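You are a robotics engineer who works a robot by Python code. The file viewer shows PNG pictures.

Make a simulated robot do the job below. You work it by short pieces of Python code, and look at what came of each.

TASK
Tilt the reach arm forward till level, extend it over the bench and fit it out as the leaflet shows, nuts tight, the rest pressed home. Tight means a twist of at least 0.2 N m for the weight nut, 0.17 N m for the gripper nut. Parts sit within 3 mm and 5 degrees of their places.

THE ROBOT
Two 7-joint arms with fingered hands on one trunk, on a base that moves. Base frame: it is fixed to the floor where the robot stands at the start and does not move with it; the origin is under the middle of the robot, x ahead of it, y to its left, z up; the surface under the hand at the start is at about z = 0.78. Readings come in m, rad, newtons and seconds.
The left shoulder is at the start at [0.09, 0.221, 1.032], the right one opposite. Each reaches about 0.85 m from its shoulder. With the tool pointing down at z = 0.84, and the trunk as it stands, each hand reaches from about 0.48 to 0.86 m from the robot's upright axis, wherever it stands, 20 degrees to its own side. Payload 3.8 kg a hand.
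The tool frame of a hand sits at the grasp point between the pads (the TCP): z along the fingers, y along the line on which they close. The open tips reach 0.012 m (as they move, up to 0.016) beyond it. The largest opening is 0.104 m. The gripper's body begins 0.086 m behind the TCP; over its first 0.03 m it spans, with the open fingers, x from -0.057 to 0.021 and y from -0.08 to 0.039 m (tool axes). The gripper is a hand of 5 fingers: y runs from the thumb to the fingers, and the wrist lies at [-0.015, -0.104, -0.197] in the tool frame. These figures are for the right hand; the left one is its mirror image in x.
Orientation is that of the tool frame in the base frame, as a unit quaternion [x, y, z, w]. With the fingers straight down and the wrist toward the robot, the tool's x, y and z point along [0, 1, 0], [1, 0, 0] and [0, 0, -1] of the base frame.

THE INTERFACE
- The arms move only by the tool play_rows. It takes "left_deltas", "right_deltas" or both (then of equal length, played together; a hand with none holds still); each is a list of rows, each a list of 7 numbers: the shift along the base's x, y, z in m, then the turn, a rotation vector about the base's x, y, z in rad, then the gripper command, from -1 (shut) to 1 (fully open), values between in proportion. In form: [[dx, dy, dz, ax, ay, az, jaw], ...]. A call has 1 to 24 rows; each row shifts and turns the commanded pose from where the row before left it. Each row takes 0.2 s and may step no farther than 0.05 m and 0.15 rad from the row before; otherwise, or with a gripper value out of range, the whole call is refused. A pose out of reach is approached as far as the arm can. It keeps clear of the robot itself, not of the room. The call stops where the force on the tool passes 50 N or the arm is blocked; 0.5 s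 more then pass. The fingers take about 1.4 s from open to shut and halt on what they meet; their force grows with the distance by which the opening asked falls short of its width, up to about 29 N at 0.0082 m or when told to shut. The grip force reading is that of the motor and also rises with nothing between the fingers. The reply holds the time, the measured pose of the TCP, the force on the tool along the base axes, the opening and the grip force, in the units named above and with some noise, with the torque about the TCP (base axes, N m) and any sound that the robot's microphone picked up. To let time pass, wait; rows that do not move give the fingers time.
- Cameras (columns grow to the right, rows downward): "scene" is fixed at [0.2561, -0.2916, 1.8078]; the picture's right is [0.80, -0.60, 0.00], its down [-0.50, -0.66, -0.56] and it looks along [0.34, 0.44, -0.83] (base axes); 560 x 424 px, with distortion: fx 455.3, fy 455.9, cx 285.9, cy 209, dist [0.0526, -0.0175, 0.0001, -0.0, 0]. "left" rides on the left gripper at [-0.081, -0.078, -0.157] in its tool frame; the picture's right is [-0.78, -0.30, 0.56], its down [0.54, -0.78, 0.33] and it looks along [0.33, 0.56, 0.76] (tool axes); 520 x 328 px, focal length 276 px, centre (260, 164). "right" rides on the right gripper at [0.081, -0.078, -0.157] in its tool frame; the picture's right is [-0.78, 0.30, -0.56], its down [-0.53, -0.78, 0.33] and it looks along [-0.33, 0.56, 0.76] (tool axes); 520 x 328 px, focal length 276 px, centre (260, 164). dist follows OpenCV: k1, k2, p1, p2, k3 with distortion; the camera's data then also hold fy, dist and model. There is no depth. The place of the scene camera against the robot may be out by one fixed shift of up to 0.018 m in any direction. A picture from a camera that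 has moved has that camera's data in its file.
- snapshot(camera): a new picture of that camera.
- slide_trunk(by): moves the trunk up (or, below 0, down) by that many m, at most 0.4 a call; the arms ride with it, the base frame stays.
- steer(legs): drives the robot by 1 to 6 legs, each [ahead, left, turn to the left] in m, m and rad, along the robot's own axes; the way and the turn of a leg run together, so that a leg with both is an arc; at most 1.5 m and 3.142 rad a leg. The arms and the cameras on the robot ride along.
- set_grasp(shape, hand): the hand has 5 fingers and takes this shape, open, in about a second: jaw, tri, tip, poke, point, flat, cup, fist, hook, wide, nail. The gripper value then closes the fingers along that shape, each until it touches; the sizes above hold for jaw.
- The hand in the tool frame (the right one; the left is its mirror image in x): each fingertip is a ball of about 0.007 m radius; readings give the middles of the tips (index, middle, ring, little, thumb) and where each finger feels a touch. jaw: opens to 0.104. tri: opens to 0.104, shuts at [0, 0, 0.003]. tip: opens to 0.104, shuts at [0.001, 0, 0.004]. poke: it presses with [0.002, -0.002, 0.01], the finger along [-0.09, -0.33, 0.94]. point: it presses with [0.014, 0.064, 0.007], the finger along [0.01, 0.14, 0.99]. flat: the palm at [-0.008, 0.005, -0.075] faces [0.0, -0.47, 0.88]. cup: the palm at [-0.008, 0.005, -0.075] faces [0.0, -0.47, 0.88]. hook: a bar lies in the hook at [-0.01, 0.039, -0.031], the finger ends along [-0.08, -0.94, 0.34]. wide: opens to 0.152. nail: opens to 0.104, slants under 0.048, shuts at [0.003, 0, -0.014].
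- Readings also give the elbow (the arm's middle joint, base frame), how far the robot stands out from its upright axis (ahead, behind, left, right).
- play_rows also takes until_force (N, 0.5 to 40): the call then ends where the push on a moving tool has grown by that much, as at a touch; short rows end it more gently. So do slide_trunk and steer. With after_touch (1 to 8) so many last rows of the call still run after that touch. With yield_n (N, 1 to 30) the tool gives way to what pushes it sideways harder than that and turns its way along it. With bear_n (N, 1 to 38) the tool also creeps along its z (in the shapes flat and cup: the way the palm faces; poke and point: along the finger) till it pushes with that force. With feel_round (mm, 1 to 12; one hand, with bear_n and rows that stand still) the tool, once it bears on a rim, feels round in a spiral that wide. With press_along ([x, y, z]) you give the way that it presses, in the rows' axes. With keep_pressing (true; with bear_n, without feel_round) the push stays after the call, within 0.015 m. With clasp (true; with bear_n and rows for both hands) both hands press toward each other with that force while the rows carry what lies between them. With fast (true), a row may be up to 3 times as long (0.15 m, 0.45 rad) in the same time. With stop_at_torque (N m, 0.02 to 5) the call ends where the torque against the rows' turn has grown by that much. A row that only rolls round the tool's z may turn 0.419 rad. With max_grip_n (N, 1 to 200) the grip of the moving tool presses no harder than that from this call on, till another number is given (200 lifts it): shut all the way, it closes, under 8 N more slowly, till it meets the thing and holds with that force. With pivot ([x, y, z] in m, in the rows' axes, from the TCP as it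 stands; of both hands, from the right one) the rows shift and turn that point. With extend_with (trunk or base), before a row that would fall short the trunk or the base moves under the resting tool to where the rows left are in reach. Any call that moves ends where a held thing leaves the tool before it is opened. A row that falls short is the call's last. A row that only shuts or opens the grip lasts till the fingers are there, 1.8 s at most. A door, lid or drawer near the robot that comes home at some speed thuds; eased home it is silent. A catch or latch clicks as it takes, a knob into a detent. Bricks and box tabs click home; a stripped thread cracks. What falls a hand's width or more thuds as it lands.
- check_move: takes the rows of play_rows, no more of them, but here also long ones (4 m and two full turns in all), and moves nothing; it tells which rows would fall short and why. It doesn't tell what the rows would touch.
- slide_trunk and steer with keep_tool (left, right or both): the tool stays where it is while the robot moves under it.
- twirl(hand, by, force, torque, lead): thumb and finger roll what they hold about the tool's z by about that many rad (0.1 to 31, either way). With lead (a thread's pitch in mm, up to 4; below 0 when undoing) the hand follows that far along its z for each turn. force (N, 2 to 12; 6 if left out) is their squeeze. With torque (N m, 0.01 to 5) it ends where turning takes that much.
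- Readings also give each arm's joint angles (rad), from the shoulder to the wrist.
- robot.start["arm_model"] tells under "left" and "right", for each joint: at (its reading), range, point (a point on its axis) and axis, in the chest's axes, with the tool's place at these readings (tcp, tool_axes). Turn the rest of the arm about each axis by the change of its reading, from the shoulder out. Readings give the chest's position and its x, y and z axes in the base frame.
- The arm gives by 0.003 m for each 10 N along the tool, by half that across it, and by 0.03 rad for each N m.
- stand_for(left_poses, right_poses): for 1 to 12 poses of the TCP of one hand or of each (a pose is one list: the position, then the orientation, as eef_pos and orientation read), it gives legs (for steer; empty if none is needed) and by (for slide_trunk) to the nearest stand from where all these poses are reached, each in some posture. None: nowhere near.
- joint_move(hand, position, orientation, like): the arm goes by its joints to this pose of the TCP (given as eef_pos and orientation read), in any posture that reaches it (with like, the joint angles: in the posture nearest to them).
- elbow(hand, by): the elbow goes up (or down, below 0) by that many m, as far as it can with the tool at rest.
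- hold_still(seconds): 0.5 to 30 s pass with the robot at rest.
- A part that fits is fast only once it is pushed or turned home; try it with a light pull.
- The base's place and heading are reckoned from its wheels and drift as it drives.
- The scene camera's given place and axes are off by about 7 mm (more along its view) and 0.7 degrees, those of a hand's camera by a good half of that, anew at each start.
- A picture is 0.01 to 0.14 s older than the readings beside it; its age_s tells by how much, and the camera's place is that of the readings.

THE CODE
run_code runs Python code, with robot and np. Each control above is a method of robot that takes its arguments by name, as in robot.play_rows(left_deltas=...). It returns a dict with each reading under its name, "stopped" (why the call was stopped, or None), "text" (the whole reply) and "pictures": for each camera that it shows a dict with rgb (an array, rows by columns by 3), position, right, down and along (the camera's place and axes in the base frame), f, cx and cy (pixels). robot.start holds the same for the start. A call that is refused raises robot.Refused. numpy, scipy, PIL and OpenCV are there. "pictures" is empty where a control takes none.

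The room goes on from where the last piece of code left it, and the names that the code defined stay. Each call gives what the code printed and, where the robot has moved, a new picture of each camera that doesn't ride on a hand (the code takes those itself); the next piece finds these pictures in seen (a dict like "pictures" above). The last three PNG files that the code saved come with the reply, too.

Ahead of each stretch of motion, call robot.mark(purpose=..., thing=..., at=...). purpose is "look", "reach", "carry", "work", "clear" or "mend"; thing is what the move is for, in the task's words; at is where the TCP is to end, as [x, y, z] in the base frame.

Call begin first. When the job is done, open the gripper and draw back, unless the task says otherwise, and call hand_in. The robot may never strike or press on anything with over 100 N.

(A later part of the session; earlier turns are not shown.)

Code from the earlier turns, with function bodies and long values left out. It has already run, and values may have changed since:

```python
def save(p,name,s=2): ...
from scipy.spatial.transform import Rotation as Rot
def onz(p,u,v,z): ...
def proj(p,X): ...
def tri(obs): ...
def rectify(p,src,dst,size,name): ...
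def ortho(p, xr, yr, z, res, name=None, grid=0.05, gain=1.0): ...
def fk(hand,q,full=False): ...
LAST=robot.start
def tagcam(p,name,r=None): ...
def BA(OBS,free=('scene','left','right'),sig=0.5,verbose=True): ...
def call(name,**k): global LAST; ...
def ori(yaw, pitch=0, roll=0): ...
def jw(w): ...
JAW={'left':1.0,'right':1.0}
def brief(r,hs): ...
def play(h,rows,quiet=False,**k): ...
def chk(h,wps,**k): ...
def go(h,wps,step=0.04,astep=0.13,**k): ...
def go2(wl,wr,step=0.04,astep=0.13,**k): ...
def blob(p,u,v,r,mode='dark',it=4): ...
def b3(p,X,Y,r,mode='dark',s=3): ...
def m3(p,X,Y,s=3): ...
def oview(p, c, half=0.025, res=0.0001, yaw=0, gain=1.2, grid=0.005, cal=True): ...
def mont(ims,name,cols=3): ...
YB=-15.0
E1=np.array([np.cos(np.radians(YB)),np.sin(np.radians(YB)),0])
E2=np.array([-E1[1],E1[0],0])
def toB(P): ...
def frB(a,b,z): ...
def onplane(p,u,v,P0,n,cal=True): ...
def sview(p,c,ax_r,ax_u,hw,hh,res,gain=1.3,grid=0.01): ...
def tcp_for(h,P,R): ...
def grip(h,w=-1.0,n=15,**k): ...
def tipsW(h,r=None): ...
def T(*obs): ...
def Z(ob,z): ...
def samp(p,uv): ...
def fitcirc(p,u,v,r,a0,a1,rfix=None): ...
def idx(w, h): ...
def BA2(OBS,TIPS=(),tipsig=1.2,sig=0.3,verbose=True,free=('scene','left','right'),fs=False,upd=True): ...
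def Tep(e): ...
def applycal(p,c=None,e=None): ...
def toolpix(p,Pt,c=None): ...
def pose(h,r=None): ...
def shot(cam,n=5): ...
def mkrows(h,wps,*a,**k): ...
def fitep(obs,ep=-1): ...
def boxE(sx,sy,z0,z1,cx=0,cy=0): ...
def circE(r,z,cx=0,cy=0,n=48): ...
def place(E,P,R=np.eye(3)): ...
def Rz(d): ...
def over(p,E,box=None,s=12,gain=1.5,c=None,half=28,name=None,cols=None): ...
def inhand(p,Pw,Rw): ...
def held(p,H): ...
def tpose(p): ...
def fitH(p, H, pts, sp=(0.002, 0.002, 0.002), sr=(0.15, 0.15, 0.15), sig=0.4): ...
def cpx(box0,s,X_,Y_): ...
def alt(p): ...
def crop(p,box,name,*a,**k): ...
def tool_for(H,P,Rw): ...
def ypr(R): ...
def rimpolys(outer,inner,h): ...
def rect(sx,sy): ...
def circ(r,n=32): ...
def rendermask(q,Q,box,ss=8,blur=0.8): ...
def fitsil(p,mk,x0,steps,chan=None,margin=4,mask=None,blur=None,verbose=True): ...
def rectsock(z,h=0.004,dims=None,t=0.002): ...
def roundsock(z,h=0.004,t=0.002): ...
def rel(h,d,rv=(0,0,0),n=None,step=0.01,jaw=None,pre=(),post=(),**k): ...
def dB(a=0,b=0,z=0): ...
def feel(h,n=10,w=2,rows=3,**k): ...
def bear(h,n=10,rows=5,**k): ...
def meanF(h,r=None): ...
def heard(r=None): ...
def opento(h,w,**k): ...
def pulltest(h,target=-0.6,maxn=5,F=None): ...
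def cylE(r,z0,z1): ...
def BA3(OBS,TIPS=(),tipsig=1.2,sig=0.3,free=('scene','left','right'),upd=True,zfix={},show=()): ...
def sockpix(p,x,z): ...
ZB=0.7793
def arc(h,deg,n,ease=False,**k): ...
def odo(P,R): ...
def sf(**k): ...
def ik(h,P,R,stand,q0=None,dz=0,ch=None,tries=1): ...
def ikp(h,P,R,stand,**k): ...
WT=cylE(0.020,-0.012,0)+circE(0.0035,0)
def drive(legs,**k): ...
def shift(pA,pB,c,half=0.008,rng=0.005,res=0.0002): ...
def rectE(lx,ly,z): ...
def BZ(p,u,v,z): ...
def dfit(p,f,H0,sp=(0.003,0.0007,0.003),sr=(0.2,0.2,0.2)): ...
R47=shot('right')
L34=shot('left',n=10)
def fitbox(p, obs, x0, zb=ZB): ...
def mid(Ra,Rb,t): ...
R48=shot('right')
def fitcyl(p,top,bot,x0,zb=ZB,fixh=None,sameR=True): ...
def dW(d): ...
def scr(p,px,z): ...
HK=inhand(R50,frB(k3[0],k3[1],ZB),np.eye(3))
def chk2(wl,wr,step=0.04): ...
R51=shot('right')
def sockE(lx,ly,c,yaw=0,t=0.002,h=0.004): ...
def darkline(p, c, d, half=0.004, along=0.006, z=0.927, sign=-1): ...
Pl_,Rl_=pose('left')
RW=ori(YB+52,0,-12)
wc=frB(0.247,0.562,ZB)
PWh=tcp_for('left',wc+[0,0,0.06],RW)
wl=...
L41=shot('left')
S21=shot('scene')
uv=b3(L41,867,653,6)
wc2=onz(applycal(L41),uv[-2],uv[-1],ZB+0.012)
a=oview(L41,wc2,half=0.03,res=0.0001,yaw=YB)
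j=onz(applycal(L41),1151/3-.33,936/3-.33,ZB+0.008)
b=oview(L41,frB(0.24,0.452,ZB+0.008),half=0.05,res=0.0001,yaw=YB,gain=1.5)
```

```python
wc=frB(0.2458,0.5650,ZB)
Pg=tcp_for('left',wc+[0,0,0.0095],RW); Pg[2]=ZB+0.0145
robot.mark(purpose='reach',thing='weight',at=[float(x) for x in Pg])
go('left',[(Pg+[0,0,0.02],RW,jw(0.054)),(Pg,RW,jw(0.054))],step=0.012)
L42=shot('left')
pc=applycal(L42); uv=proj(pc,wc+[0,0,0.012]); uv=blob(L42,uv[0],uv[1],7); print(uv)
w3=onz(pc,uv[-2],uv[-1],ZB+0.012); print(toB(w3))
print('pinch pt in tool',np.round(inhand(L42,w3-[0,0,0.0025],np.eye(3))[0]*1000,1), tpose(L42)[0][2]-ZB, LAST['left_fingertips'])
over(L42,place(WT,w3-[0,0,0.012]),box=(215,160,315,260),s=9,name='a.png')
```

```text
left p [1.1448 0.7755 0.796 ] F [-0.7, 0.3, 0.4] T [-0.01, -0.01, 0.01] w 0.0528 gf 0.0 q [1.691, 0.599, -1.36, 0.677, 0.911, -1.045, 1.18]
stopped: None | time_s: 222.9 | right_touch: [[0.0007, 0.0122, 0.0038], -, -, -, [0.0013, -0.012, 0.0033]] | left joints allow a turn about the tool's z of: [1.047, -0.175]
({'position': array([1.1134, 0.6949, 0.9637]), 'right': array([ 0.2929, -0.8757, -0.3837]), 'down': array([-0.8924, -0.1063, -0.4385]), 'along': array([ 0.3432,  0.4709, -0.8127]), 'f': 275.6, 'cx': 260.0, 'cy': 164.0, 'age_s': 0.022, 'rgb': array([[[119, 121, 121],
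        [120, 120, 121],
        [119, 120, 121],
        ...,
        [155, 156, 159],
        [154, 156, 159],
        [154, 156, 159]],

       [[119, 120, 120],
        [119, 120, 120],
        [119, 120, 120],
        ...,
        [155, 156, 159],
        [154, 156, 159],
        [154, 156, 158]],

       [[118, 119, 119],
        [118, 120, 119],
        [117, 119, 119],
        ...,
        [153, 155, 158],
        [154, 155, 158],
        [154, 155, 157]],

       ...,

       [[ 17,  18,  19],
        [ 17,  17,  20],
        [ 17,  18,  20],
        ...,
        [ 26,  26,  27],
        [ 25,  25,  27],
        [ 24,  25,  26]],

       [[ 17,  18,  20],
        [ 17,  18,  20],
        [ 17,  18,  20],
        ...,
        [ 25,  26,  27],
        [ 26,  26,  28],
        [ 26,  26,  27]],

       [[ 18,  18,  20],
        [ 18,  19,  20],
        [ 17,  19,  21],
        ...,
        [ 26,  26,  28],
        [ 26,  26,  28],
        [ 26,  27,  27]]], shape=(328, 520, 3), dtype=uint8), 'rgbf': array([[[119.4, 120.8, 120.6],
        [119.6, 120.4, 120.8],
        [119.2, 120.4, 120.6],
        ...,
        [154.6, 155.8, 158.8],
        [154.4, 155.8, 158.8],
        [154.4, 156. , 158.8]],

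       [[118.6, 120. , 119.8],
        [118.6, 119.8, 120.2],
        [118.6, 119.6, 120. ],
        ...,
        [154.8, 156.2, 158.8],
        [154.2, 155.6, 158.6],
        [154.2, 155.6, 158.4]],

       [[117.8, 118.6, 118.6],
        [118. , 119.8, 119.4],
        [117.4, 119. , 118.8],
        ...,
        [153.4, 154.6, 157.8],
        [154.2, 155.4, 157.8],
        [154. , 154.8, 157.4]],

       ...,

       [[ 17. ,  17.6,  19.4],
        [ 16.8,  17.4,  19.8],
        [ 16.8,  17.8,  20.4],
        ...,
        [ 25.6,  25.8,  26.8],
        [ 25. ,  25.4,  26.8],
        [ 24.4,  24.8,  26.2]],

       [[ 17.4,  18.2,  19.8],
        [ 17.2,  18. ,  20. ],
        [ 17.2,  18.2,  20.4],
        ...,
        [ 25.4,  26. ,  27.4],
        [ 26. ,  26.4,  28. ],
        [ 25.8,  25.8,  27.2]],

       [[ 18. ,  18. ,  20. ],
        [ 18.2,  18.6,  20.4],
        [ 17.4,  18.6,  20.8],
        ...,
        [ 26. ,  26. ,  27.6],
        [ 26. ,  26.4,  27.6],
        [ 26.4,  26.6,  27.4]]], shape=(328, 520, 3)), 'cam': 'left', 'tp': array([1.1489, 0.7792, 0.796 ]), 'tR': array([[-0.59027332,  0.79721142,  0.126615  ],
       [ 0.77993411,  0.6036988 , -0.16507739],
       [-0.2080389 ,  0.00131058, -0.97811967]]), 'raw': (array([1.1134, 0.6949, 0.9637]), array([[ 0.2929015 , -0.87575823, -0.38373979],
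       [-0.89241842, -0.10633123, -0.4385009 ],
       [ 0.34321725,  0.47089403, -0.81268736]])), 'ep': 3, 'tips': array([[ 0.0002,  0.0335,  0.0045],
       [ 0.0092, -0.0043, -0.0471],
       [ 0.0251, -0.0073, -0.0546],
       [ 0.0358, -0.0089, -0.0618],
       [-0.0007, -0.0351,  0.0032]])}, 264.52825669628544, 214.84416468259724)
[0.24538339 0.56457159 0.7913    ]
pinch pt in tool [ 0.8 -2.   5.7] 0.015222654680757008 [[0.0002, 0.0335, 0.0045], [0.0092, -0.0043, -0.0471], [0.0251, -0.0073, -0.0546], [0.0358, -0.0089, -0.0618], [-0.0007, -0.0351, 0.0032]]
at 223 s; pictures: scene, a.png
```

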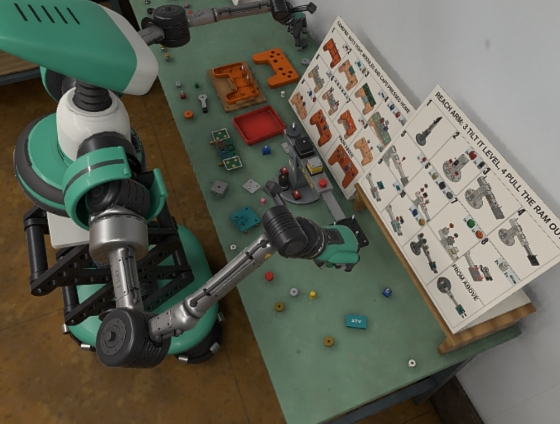

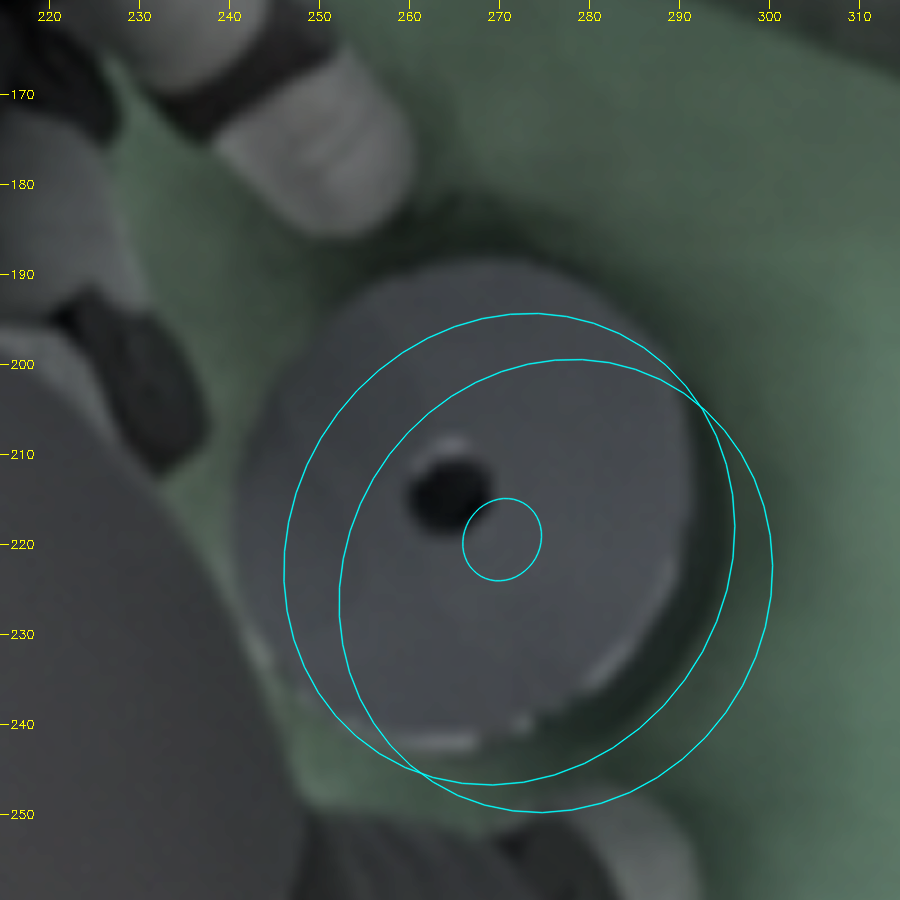

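```python
def bl(p,u,v,r,mode='dark'): 
    q=blob(p,u,v,r,mode); return (float(q[-2]),float(q[-1]))
def centre_grip(h,dtool,n=15):
    R_=pose(h)[1]; d=dW(R_@np.array(dtool))
    r=call('play_rows',**{h+'_deltas':[[*map(float,d),0,0,0,JAW[h]],[0,0,0,0,0,0,JAW[h]],[0,0,0,0,0,0,-1]]},max_grip_n=n)
    JAW[h]=-1
    print(r['stopped'],r[h+'_gripper_width'],r[h+'_finger_force'],r.get(h+'_touch'),r[h+'_wrist_force'],r[h+'_eef_pos'])
centre_grip('left',(0.0011,-0.0013,0.002),16)
L43=shot('left')
pc=applycal(L43); uv=bl(L43,264,212,7); print(uv)
w3=onz(pc,*uv,ZB+0.012); print(toB(w3))
HW2=inhand(L43,w3,np.eye(3)); print(HW2[0])
over(L43,place(WT,w3),box=(215,160,315,260),s=9,name='a.png')
```

```text
None 0.0326 15.6 [[0.001, 0.0181, 0.004], None, None, None, [0.0003, -0.0215, 0.0026]] [0.6, 1.1, 0.3] [1.1474, 0.7781, 0.7921]
(263.5549963499628, 214.5839500192512)
[0.24398676 0.56262866 0.7913    ]
[ 0.0003052  -0.00206467  0.00198864]
at 225 s; pictures: scene, a.png
```

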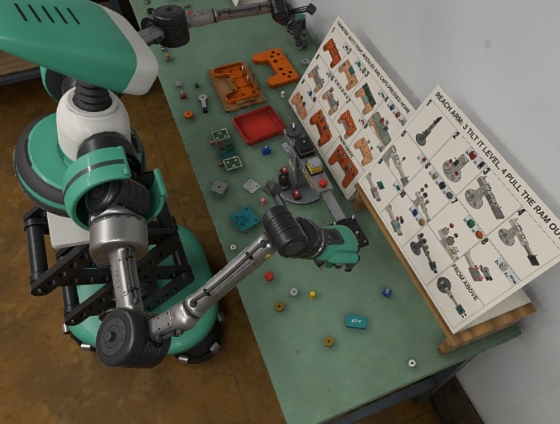

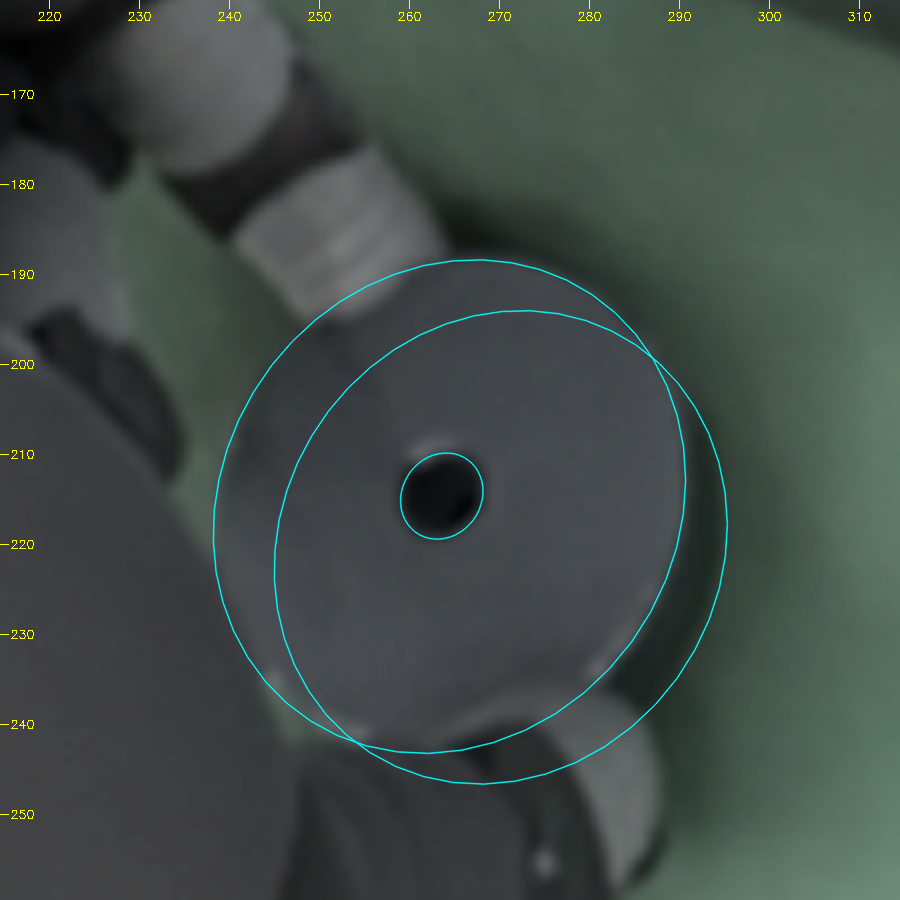

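```python
robot.mark(purpose='carry',thing='weight',at=[float(x) for x in frB(0.0035,0.059,0.99)])
rel('left',dB(-0.012,0,0.03),n=3)
L44=shot('left')
P_,R_=held(L44,HW2); print(bl(L44,264,214,7))
over(L44,place(WT,P_,R_),box=(215,160,315,260),s=9,name='a.png')
```

```text
left p [1.1297 0.7782 0.8227] F [0.1, -0.6, -0.2] T [0.02, 0.03, -0.04] w 0.0328 gf 15.6 q [1.745, 0.702, -1.407, 0.853, 0.935, -1.121, 1.237]
stopped: None | time_s: 226.0 | left_touch: [[0.0013, 0.018, 0.0037], -, -, -, [-0.0001, -0.0208, 0.0027]] | right_touch: [[0.0015, 0.0129, 0.0035], -, -, -, [0.0006, -0.0112, 0.0021]] | left joints allow a turn about the tool's z of: [1.222, -0.349]
(263.0833756596831, 214.32541322857028)
at 226 s; pictures: scene, a.png
```

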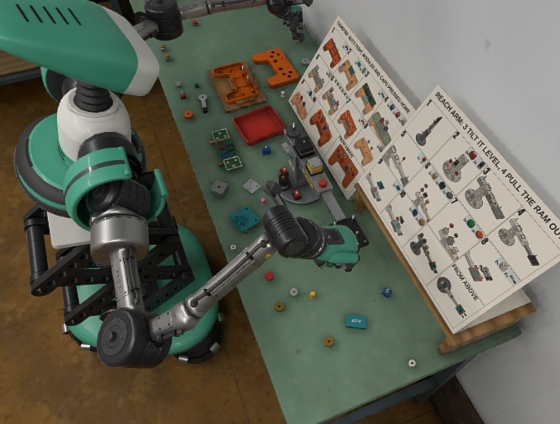

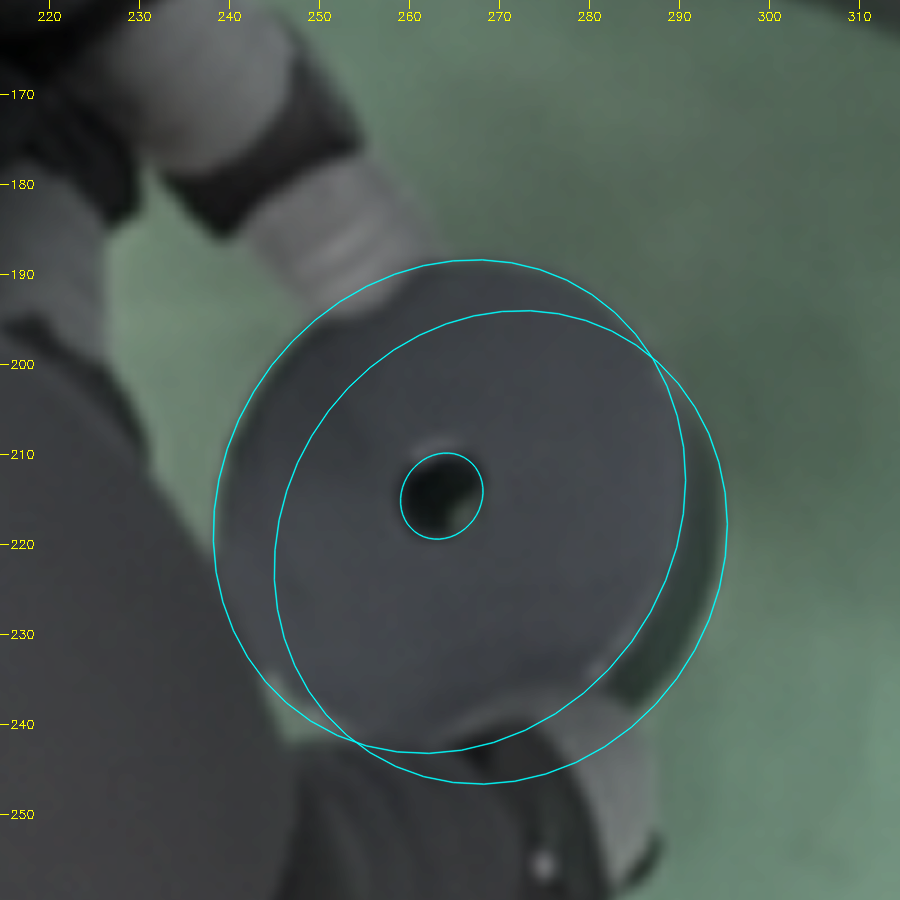

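```python
Pl_,Rl_=pose('left')
Pt,Rt=tool_for(HW2,frB(0.0035,0.059+0.036,0.981),Rz(-52))
print(toB(Pt),ypr(Rt))
wl=[(frB(0.06,0.44,0.94),mid(Rl_,Rt,0.35),-1),(frB(0.0,0.22,0.99),mid(Rl_,Rt,0.9),-1),(Pt,Rt,-1)]
go('left',wl,step=0.04)
L45=shot('left')
P_,R_=held(L45,HW2); print(toB(P_),bl(L45,264,214,7))
E=place(WT,P_,R_)+place(cylE(0.003,0,0.024)+cylE(0.02,-0.012,0),frB(0.0035,0.059,0.937))
over(L45,E,box=(225,170,355,280),s=9,name='b.png'); crop(L45,(225,170,355,280),'a.png',s=9,gain=1.5)
```

```text
[0.00556065 0.09512607 0.9830121 ] [  0.2   0.1 -12.1]
left p [0.7889 0.3821 0.9822] F [-0.1, 0.1, -1.8] T [-0.03, -0.01, 0.02] w 0.0325 gf 16.2 q [2.014, 0.415, -1.335, 1.806, 1.176, -1.527, 1.435]
stopped: None | time_s: 229.9 | left_touch: [[0.0006, 0.0178, 0.0041], -, -, -, [-0.0007, -0.0203, 0.0027]] | right_touch: [[0.0004, 0.0125, 0.004], -, -, -, [0.0021, -0.0118, 0.0037]] | left joints allow a turn about the tool's z of: [2.793, -1.92]
[0.00405033 0.09423289 0.98094706] (263.8505366646888, 214.08110353035966)
at 230 s; pictures: scene, b.png, a.png
```

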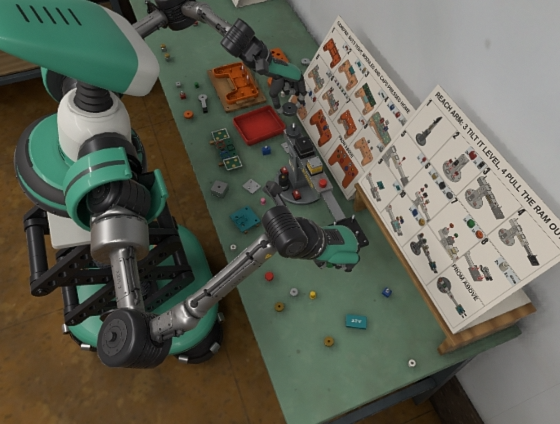

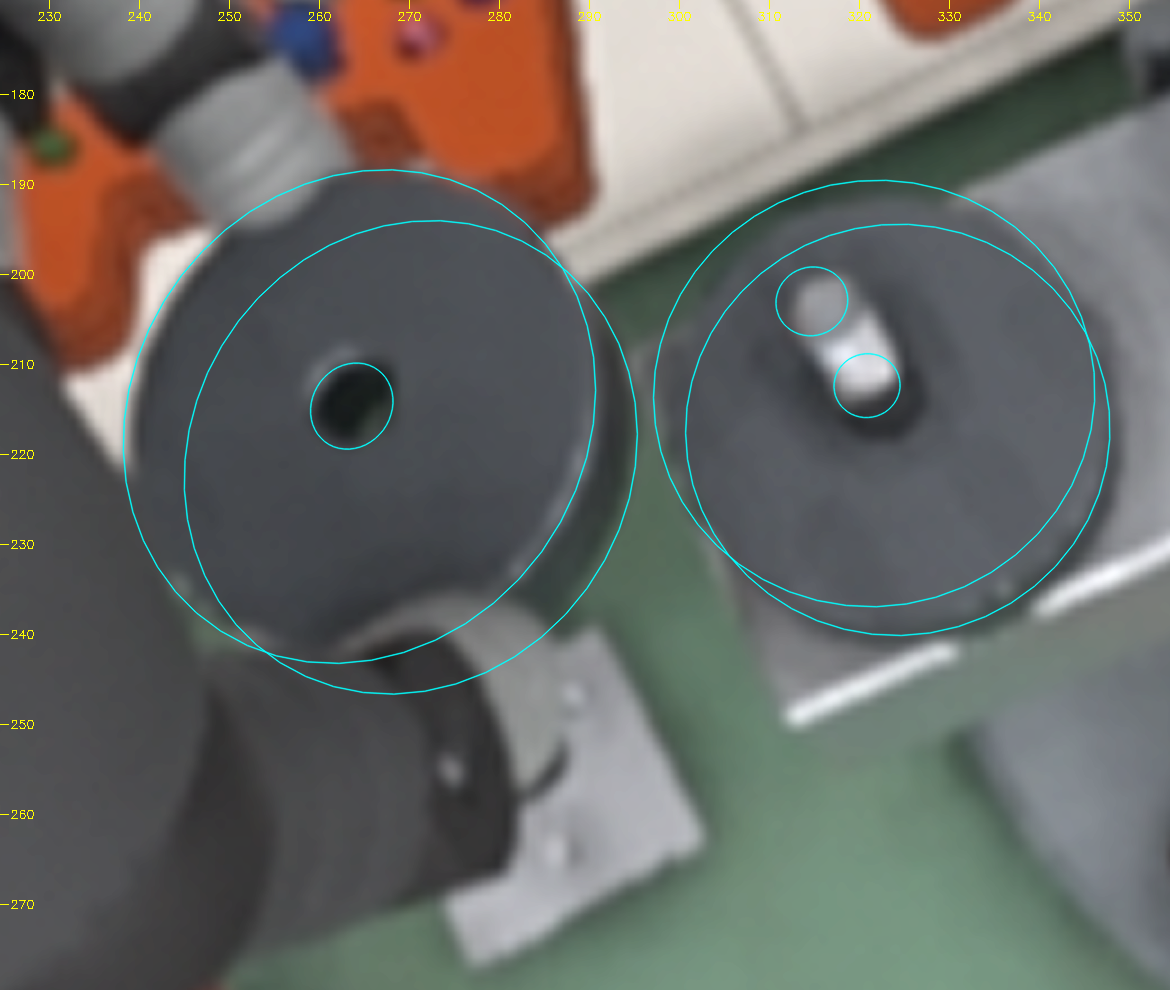

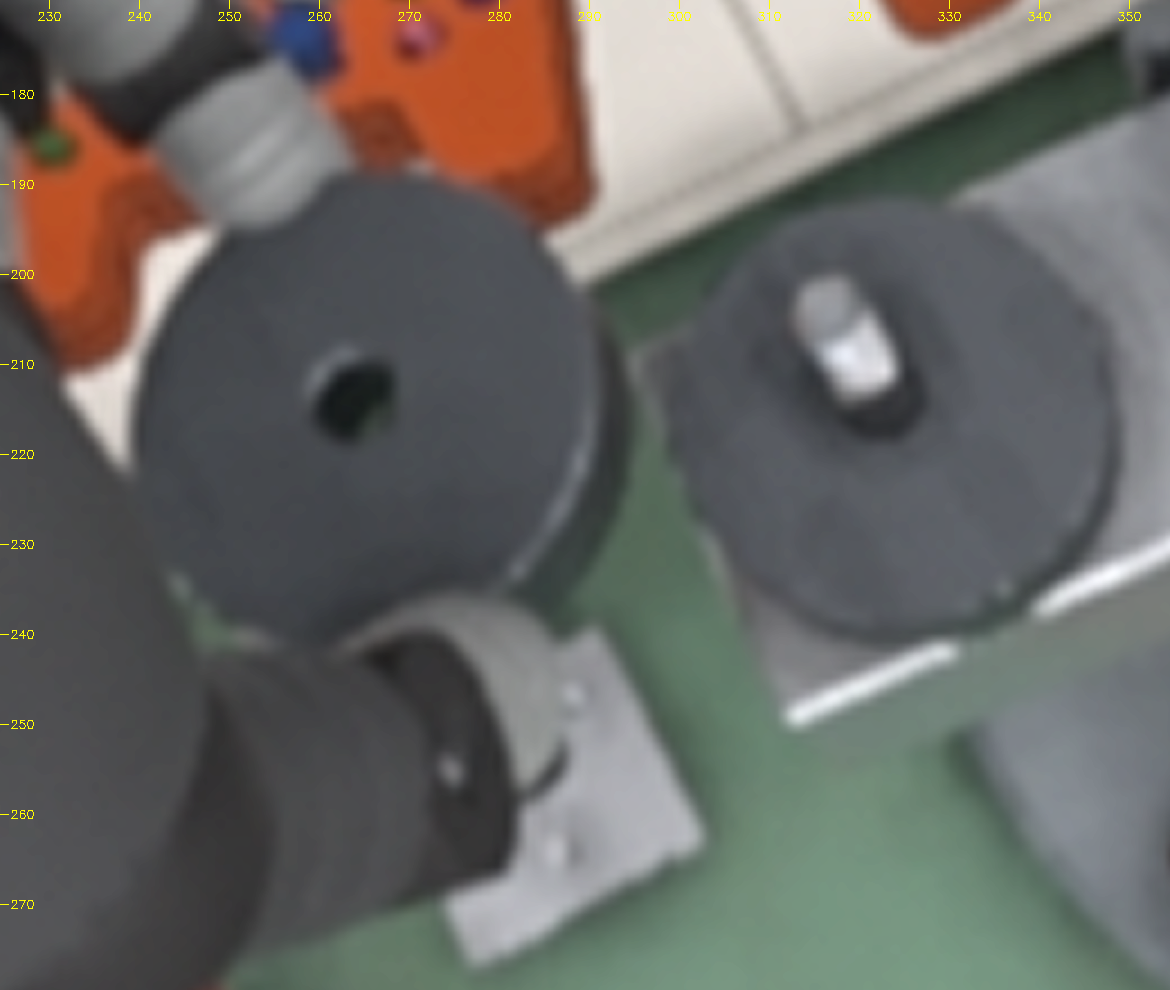

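```python
print(BZ(L45,316.3,203.5,0.961),BZ(L45,322.7,214,0.937))
q=fitcyl(L45,[(322,191.6),(348.3,215),(300,213),(323,239.7),(342,231.5),(340,197),(306,200.5)],[],[0.003,0.059,0.02,0.012],zb=0.925,fixh=0.012)
q2=fitcyl(L45,[(267,188.6),(239,218),(290.5,212),(284,231),(245,234.5),(246,198),(285,196)],[],[0.004,0.094,0.02,0.012],zb=P_[2]-0.012,fixh=0.012)
save(L45,'a.png',3)
```

```text
[  2.6  58.1 961. ] [  1.6  58.2 937. ]
[0.0008 0.0579 0.0198 0.012 ] [ 0.4 -0.3 -0.1  0.4 -0.1  0.2 -0.4  0. ]
[0.0044 0.0939 0.0197 0.012 ] [-0.4 -0.1 -0.   0.1 -0.1  0.4  0.1  0. ]
at 230 s; pictures: a.png
```

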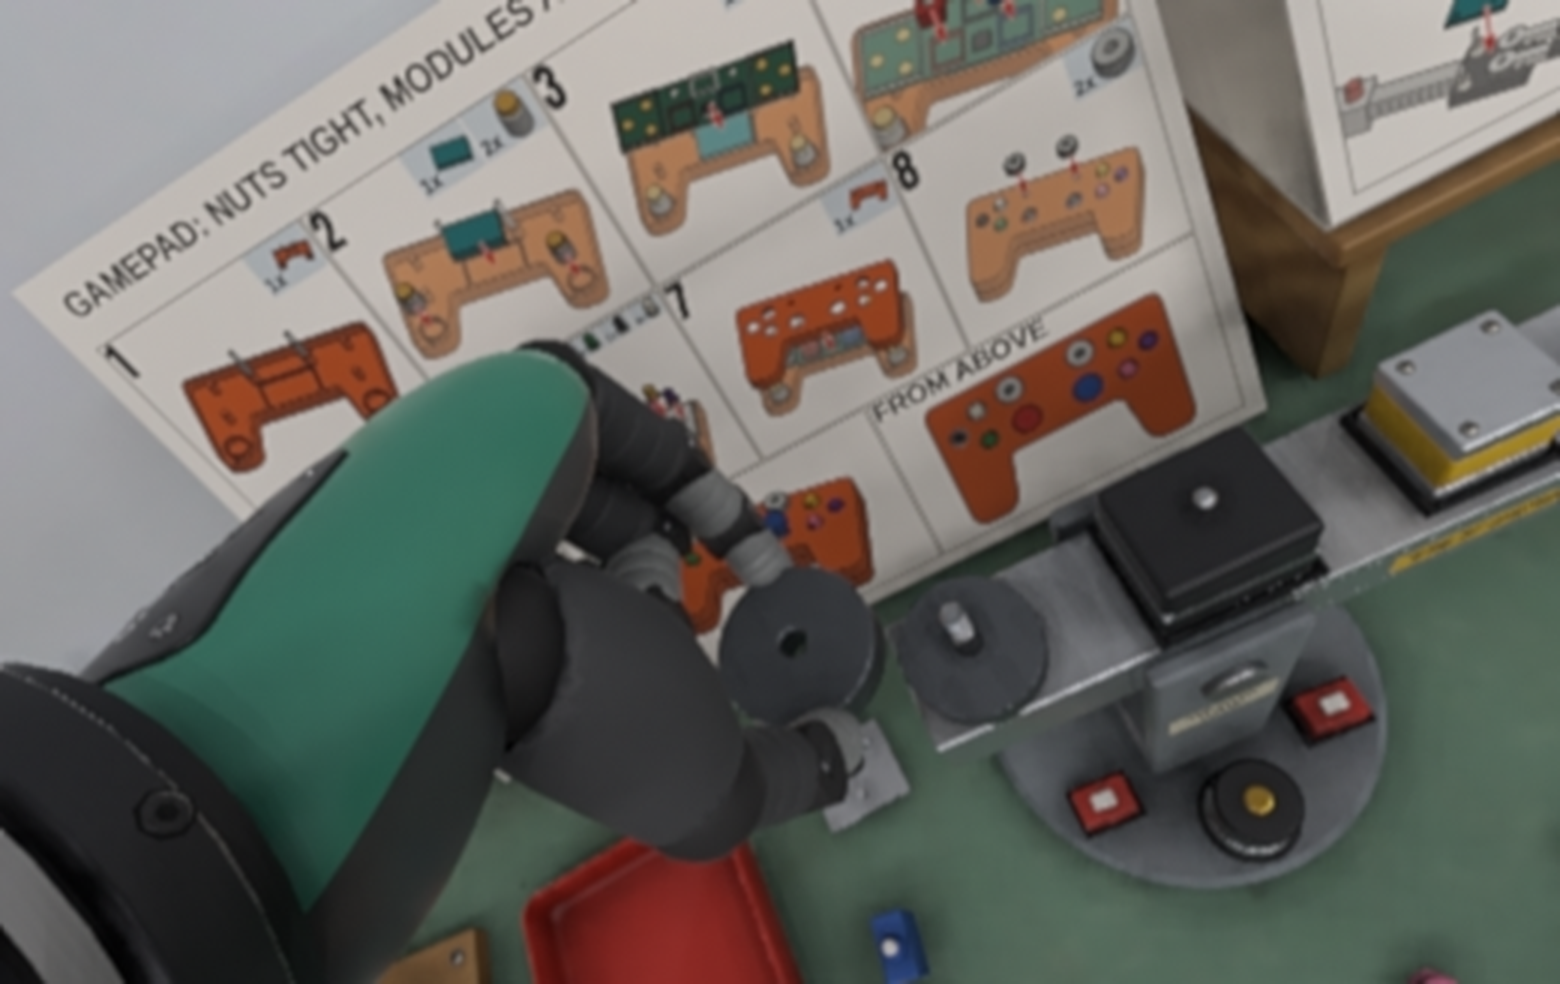

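```python
robot.mark(purpose='carry',thing='weight',at=[float(x) for x in frB(0.0035,0.059,0.951)])
d=dW(dB(-0.0022,-0.036,-0.003))
play('left',[[*map(float,d/3),0,0,0,-1]]*3+[[0,0,0,0,0,0,-1]]*2)
z0=pose('left')[0][2]
r=rel('left',dB(0,0,-0.031),n=10,until_force=2.5)
print(z0-pose('left')[0][2])
L46=shot('left'); S22=shot('scene')
P_,R_=held(L46,HW2); print(toB(P_))
over(L46,place(WT,P_,R_),box=(225,170,335,270),s=9,name='b.png'); crop(S22,(270,95,325,155),'a.png',s=14,gain=1.5)
```

```text
left p [0.7788 0.3485 0.9792] F [-0.1, 0.1, -0.8] T [0.02, 0.0, -0.02] w 0.0325 gf 16.2 q [2.018, 0.3, -1.346, 1.731, 1.15, -1.536, 1.47]
stopped: None | time_s: 231.0 | left_mean force: [0.37, -0.4, -0.6] | left_touch: [[0.0005, 0.018, 0.0036], -, -, -, [-0.0001, -0.0207, 0.0031]] | right_mean force: [0.48, 0.26, -0.21] | right_touch: [[0.001, 0.0123, 0.0038], -, -, -, [0.0016, -0.0104, 0.0034]] | left joints allow a turn about the tool's z of: [2.793, -1.745]
left p [0.7791 0.3493 0.9751] F [0.1, -0.8, -2.2] T [-0.03, 0.01, 0.01] w 0.0325 gf 16.5 q [2.007, 0.304, -1.347, 1.738, 1.141, -1.532, 1.473]
stopped: stopped in row 3 (left hand): the force on the tool changed by as much as was asked; the commanded pose now lies on the row's line, as far along as the tool got | time_s: 232.1 | left_touch: [[0.0007, 0.0173, 0.0037], -, -, -, [0.0008, -0.0212, 0.0034]] | right_touch: [[0.0014, 0.0117, 0.0035], -, -, -, [0.0023, -0.0108, 0.0032]] | left joints allow a turn about the tool's z of: [2.793, -1.745] | stopped in row 3 (left hand): the force on the tool changed by as much as was asked; the commanded pose now lies on the row's line, as far along as the tool got
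0.0040999999999999925
[0.00216944 0.0585689  0.9738769 ]
at 232 s; pictures: scene, b.png, a.png
```

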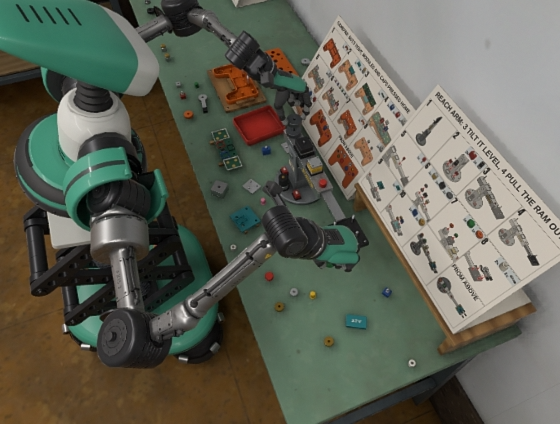

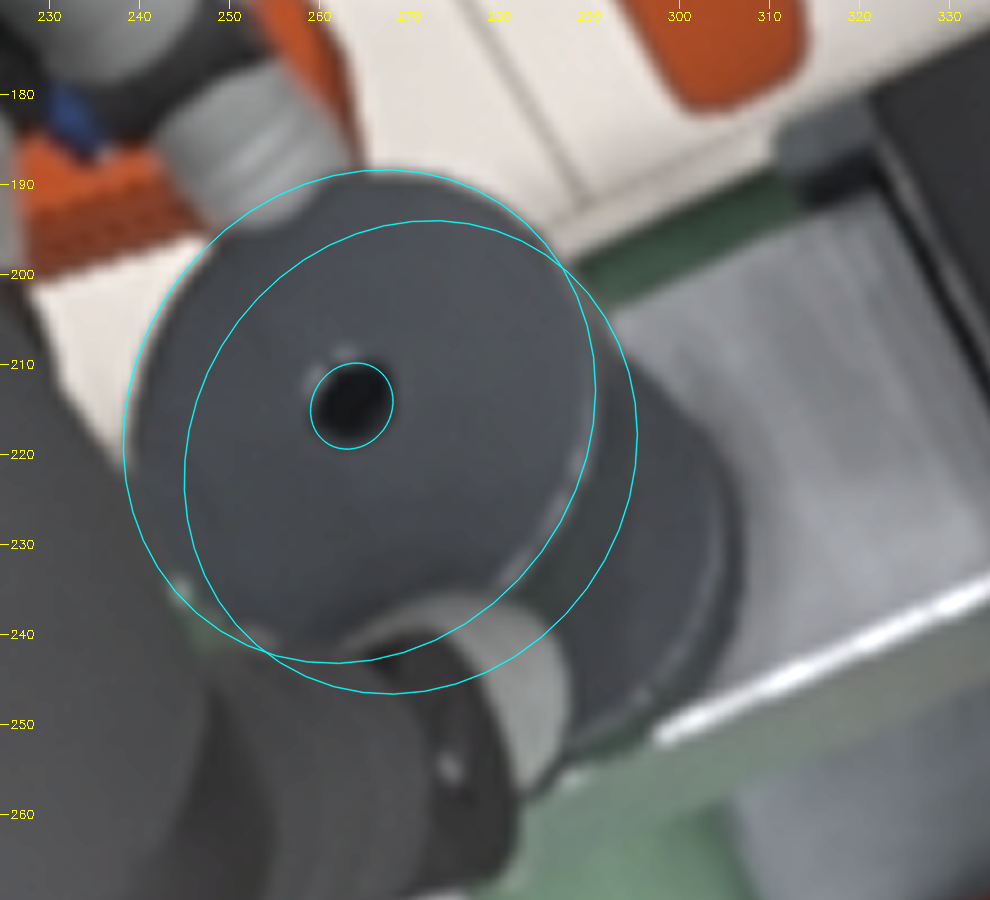

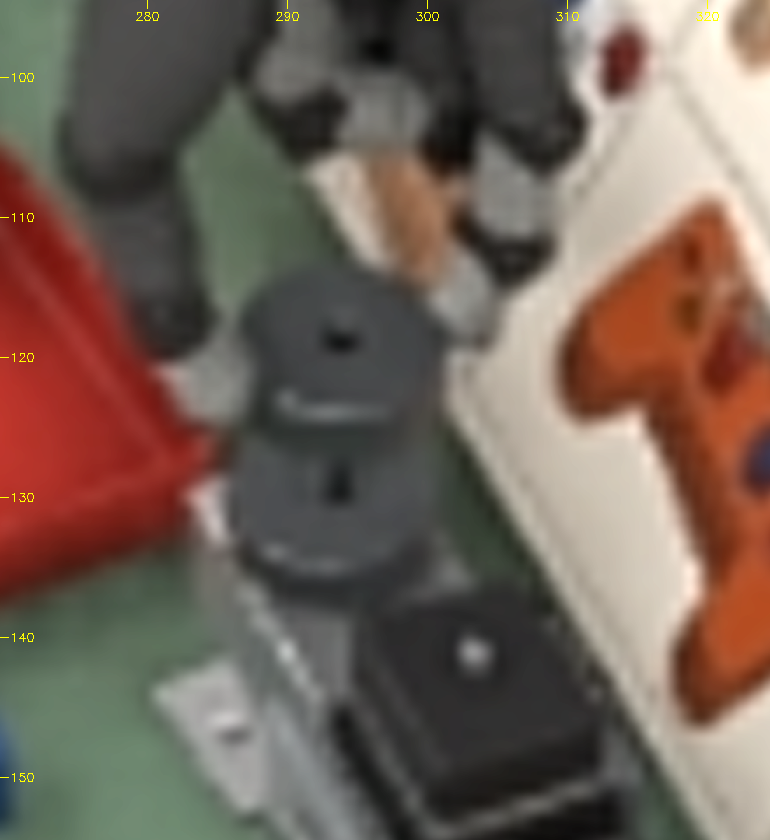

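```python
r=feel('left',4,2)
L47=shot('left')
P_,R_=held(L47,HW2); print(toB(P_))
over(L47,place(WT,P_,R_),box=(225,170,335,270),s=9,name='b.png')
```

```text
left p [0.7779 0.3478 0.9489] F [-0.8, 0.6, 0.9] T [0.01, -0.01, 0.01] w 0.0323 gf 15.9 q [1.962, 0.316, -1.374, 1.77, 1.093, -1.508, 1.499]
stopped: stopped in row 3 (left hand): it sank and bears again, or is held from two sides; the commanded pose is now the measured one | time_s: 238.1 | left_mean force: [-1.0, 0.39, 0.18] | left_touch: [[0.0011, 0.0181, 0.0033], -, -, -, [-0.0005, -0.0204, 0.0037]] | right_mean force: [-0.02, 0.04, -0.15] | right_touch: [[0.0013, 0.012, 0.0046], -, -, -, [0.0025, -0.0108, 0.0026]] | left joints allow a turn about the tool's z of: [2.793, -1.92] | the left tool went since the first touch: [-0.0002, -0.0001, -0.0117] | stopped in row 3 (left hand): it sank and bears again, or is held from two sides; the commanded pose is now the measured one
[0.0025916  0.05747626 0.94807906]
at 238 s; pictures: scene, b.png
```

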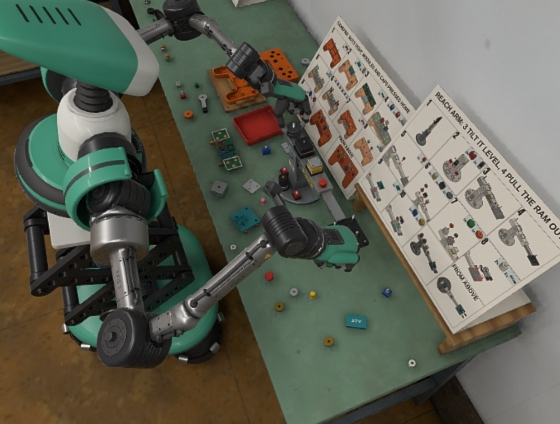

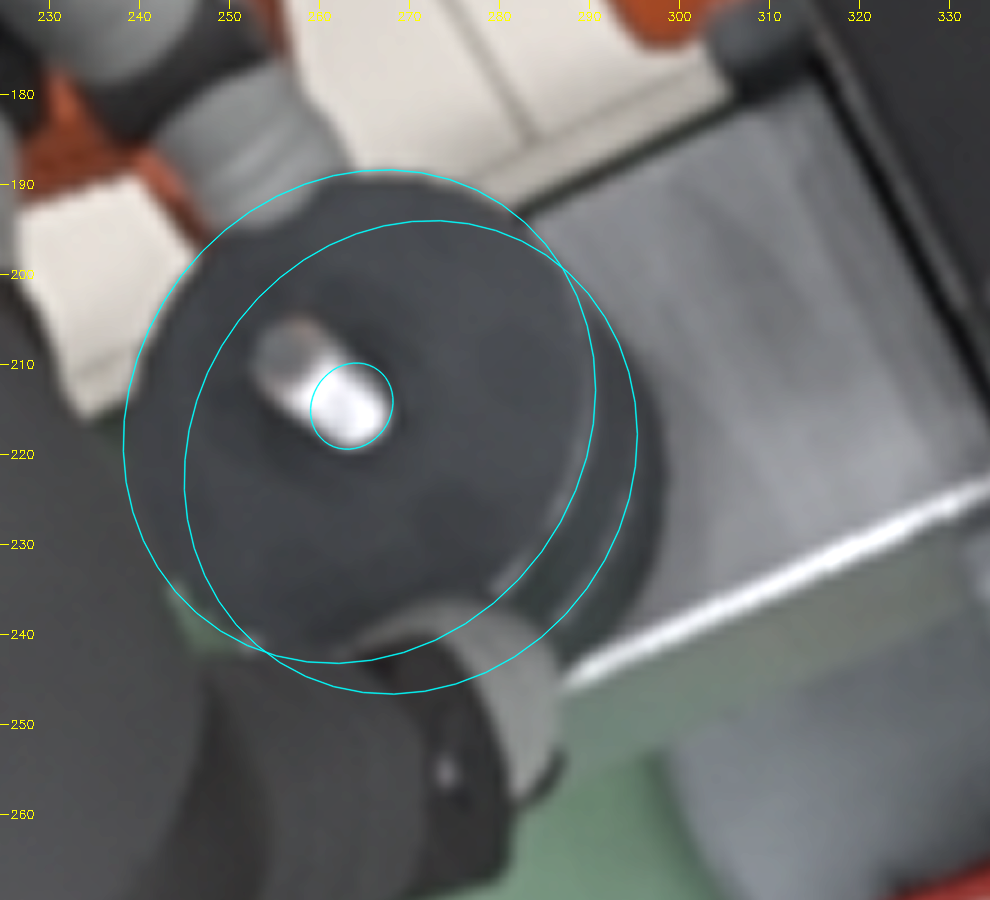

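```python
crop(R48,(185,72,245,165),'a.png',s=14,gain=1.6)
crop(R51,(345,55,445,115),'b.png',s=14,gain=1.3)
print([k for k in ['R22','R23','R24','R25','L21','L24'] if k in globals()])
```

```text
['R22', 'R23', 'R24', 'R25', 'L21', 'L24']
at 238 s; pictures: a.png, b.png
```

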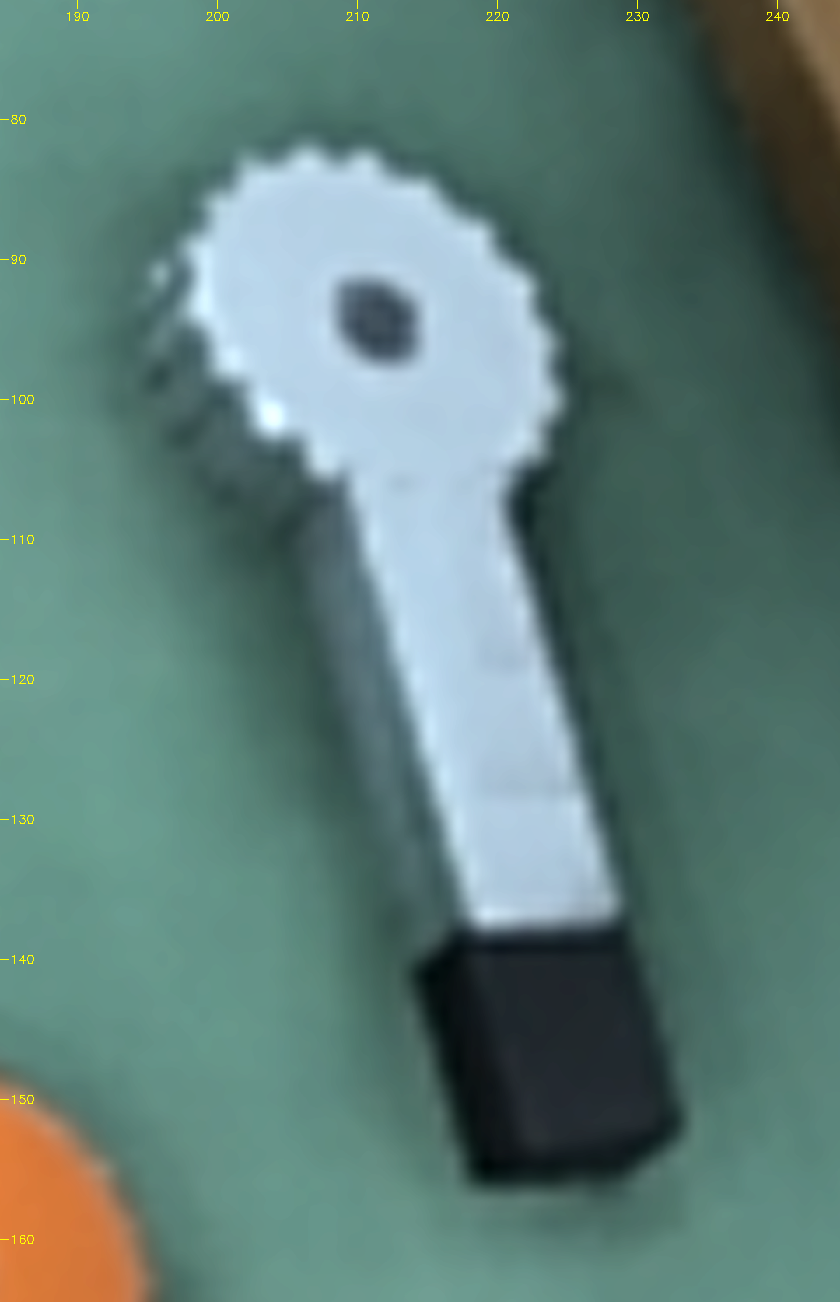

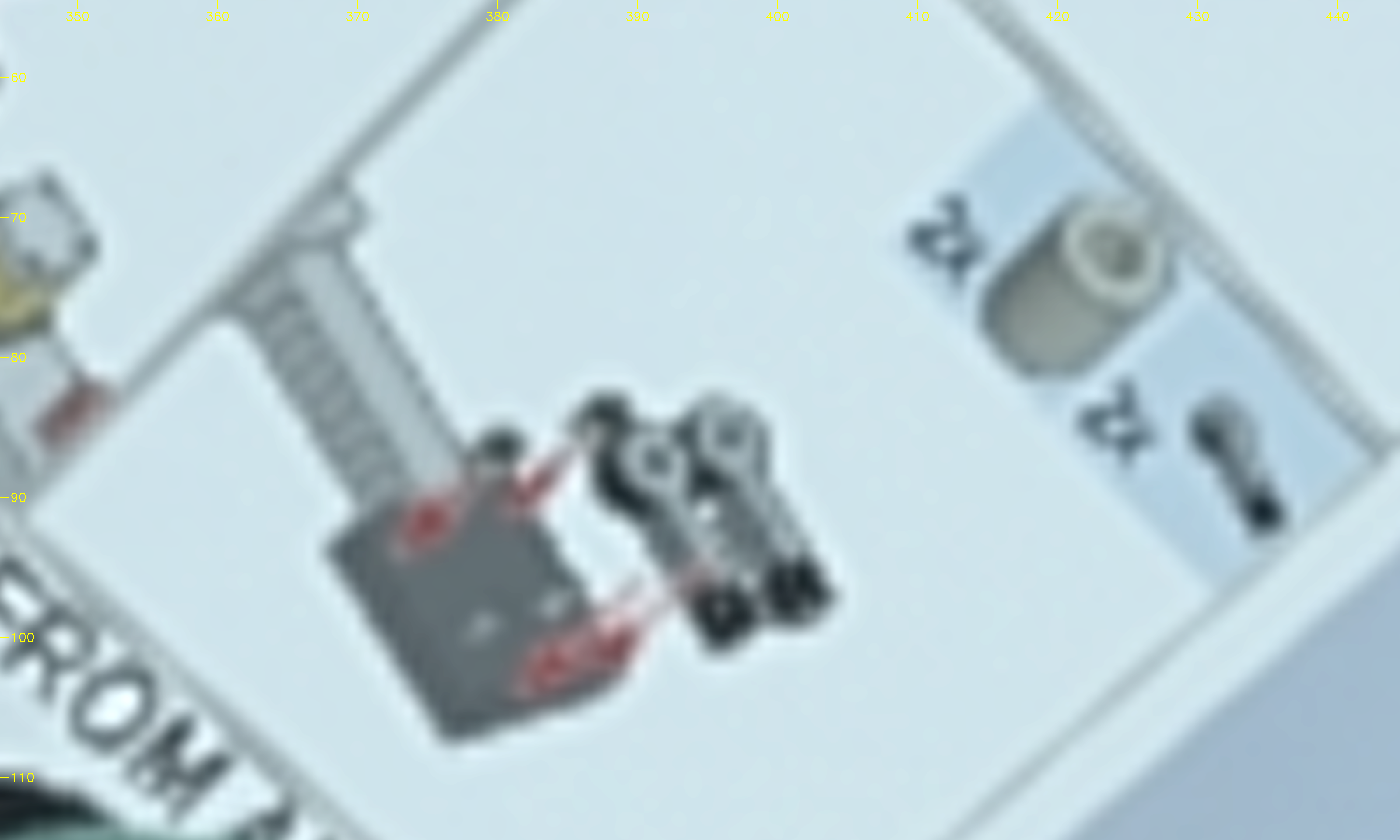

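```python
def height(p,top,bot,zb=ZB):
    pc=applycal(p); b=onz(pc,*bot,zb)
    hs=np.linspace(0,0.04,401); e=[np.linalg.norm(onz(pc,*top,zb+h)[:2]-b[:2]) for h in hs]
    i=int(np.argmin(e)); return round(hs[i],4),round(e[i],4)
print(height(R48,(217.7,138.3),(214,140.8)),height(R48,(222,153.5),(218,156.2)),height(R48,(233.3,151.8),(229,155.3)),height(R48,(209,105.5),(205.7,108.8)))
for h in (0.008,0.01):
    c=BZ(R48,211.4,94.4,ZB+h); e=(BZ(R48,222,153.5,ZB+h)+BZ(R48,233.3,151.8,ZB+h))/2; m=(BZ(R48,218,138,ZB+h)+BZ(R48,229,137,ZB+h))/2
    print(c,e,m,np.linalg.norm(e-c),np.linalg.norm(m-c),np.degrees(np.arctan2(*(e-c)[[1,0]])))
T((L41,1151/3-.33,936/3-.33),(L34,854/3-.33,356/3-.33))
am=robot.start['arm_model']['right']; print(np.round(am['point'],3), am['tcp'])
```

```text
(np.float64(0.0074), np.float64(0.0007)) (np.float64(0.0082), np.float64(0.0004)) (np.float64(0.0093), np.float64(0.0001)) (np.float64(0.0074), np.float64(0.0004))
[-155.2  432.6  787.3] [-165.9   369.25  787.3 ] [-163.1   385.15  787.3 ] 64.24727620685567 48.10314438786725 -99.58694179806783
[-156.7  431.5  789.3] [-167.35  368.85  789.3 ] [-164.55  384.55  789.3 ] 63.548760806171494 47.60173316172432 -99.6476008906011
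[1.094  0.6924 0.7893] [0.2194 0.473  0.7893] [[-0.7, -0.8], [0.3, -0.2]]
[[ 0.04  -0.152  0.   ]
 [ 0.04  -0.221  0.   ]
 [ 0.101 -0.258  0.051]
 [ 0.245 -0.32   0.186]
 [ 0.285 -0.268  0.273]
 [ 0.328 -0.119  0.433]
 [ 0.372 -0.119  0.4  ]] [0.4843, -0.1043, 0.273]
at 238 s; pictures: none, as the robot has not moved
```

```python
sh=T((L45,)+bl(L45,1205/3,497/3,4,'bright'),(S22,303.3,141.0))
T((R47,273.5,218),(L45,)+bl(L45,1205/3,497/3,4,'bright'))
crop(L45,(360,135,450,215),'a.png',s=12,gain=2)
JL=0.0635; JR=0.0142
def jawmid(c,hd): return c+Rz(YB+hd)@np.array([(JL-JR)/2,0,0])
j2c=frB(0.2192,0.4724,ZB); j2h=-47.8
RJ2=ori(YB+j2h,0,8)
PJh=tcp_for('left',jawmid(j2c,j2h)+[0,0,0.055],RJ2)-E1*0.01
Pl_,Rl_=pose('left'); Pr_,Rr_=pose('right')
wl=[(Pl_+[0,0,0.04],Rl_,jw(0.054)),(frB(0.03,0.33,0.97),mid(Rl_,RJ2,0.5),jw(0.07)),(frB(0.15,0.47,0.89),RJ2,jw(0.09)),(PJh,RJ2,jw(0.09))]
yawK=Rot.from_matrix(held(R51,HK)[1]).as_euler('ZYX',degrees=True); print(yawK)
PtK,RtK=tool_for(HK,frB(0.002,-0.007-0.028,0.972),Rz(-40+10))
print(toB(PtK),ypr(RtK))
wr=[(Pr_+dB(0.0,0.02,0.003),Rr_,-1),(frB(-0.04,-0.2,1.005),mid(Rr_,RtK,0.5),-1),(PtK+[0,0,0.012]-E2*0.03,RtK,-1),(PtK,RtK,-1)]
chk2(wl,wr,0.035)
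```

```text
[0.7588 0.2844 0.9597] [ 0.0012 -0.0079  0.9597] [[-0.3, -0.6], [-0.2, 0.1]]
[0.76  0.284 0.958] [ 0.0025 -0.008   0.958 ] [[-0.6, 1.6], [-1.4, -1.0]]
[-40.17567121   0.47170908  -0.41455474]
[ 0.00133817 -0.03738261  0.98551419] [10.3  0.2  0.2]
19 11
every row is in reach
at 238 s; pictures: scene, a.png
```

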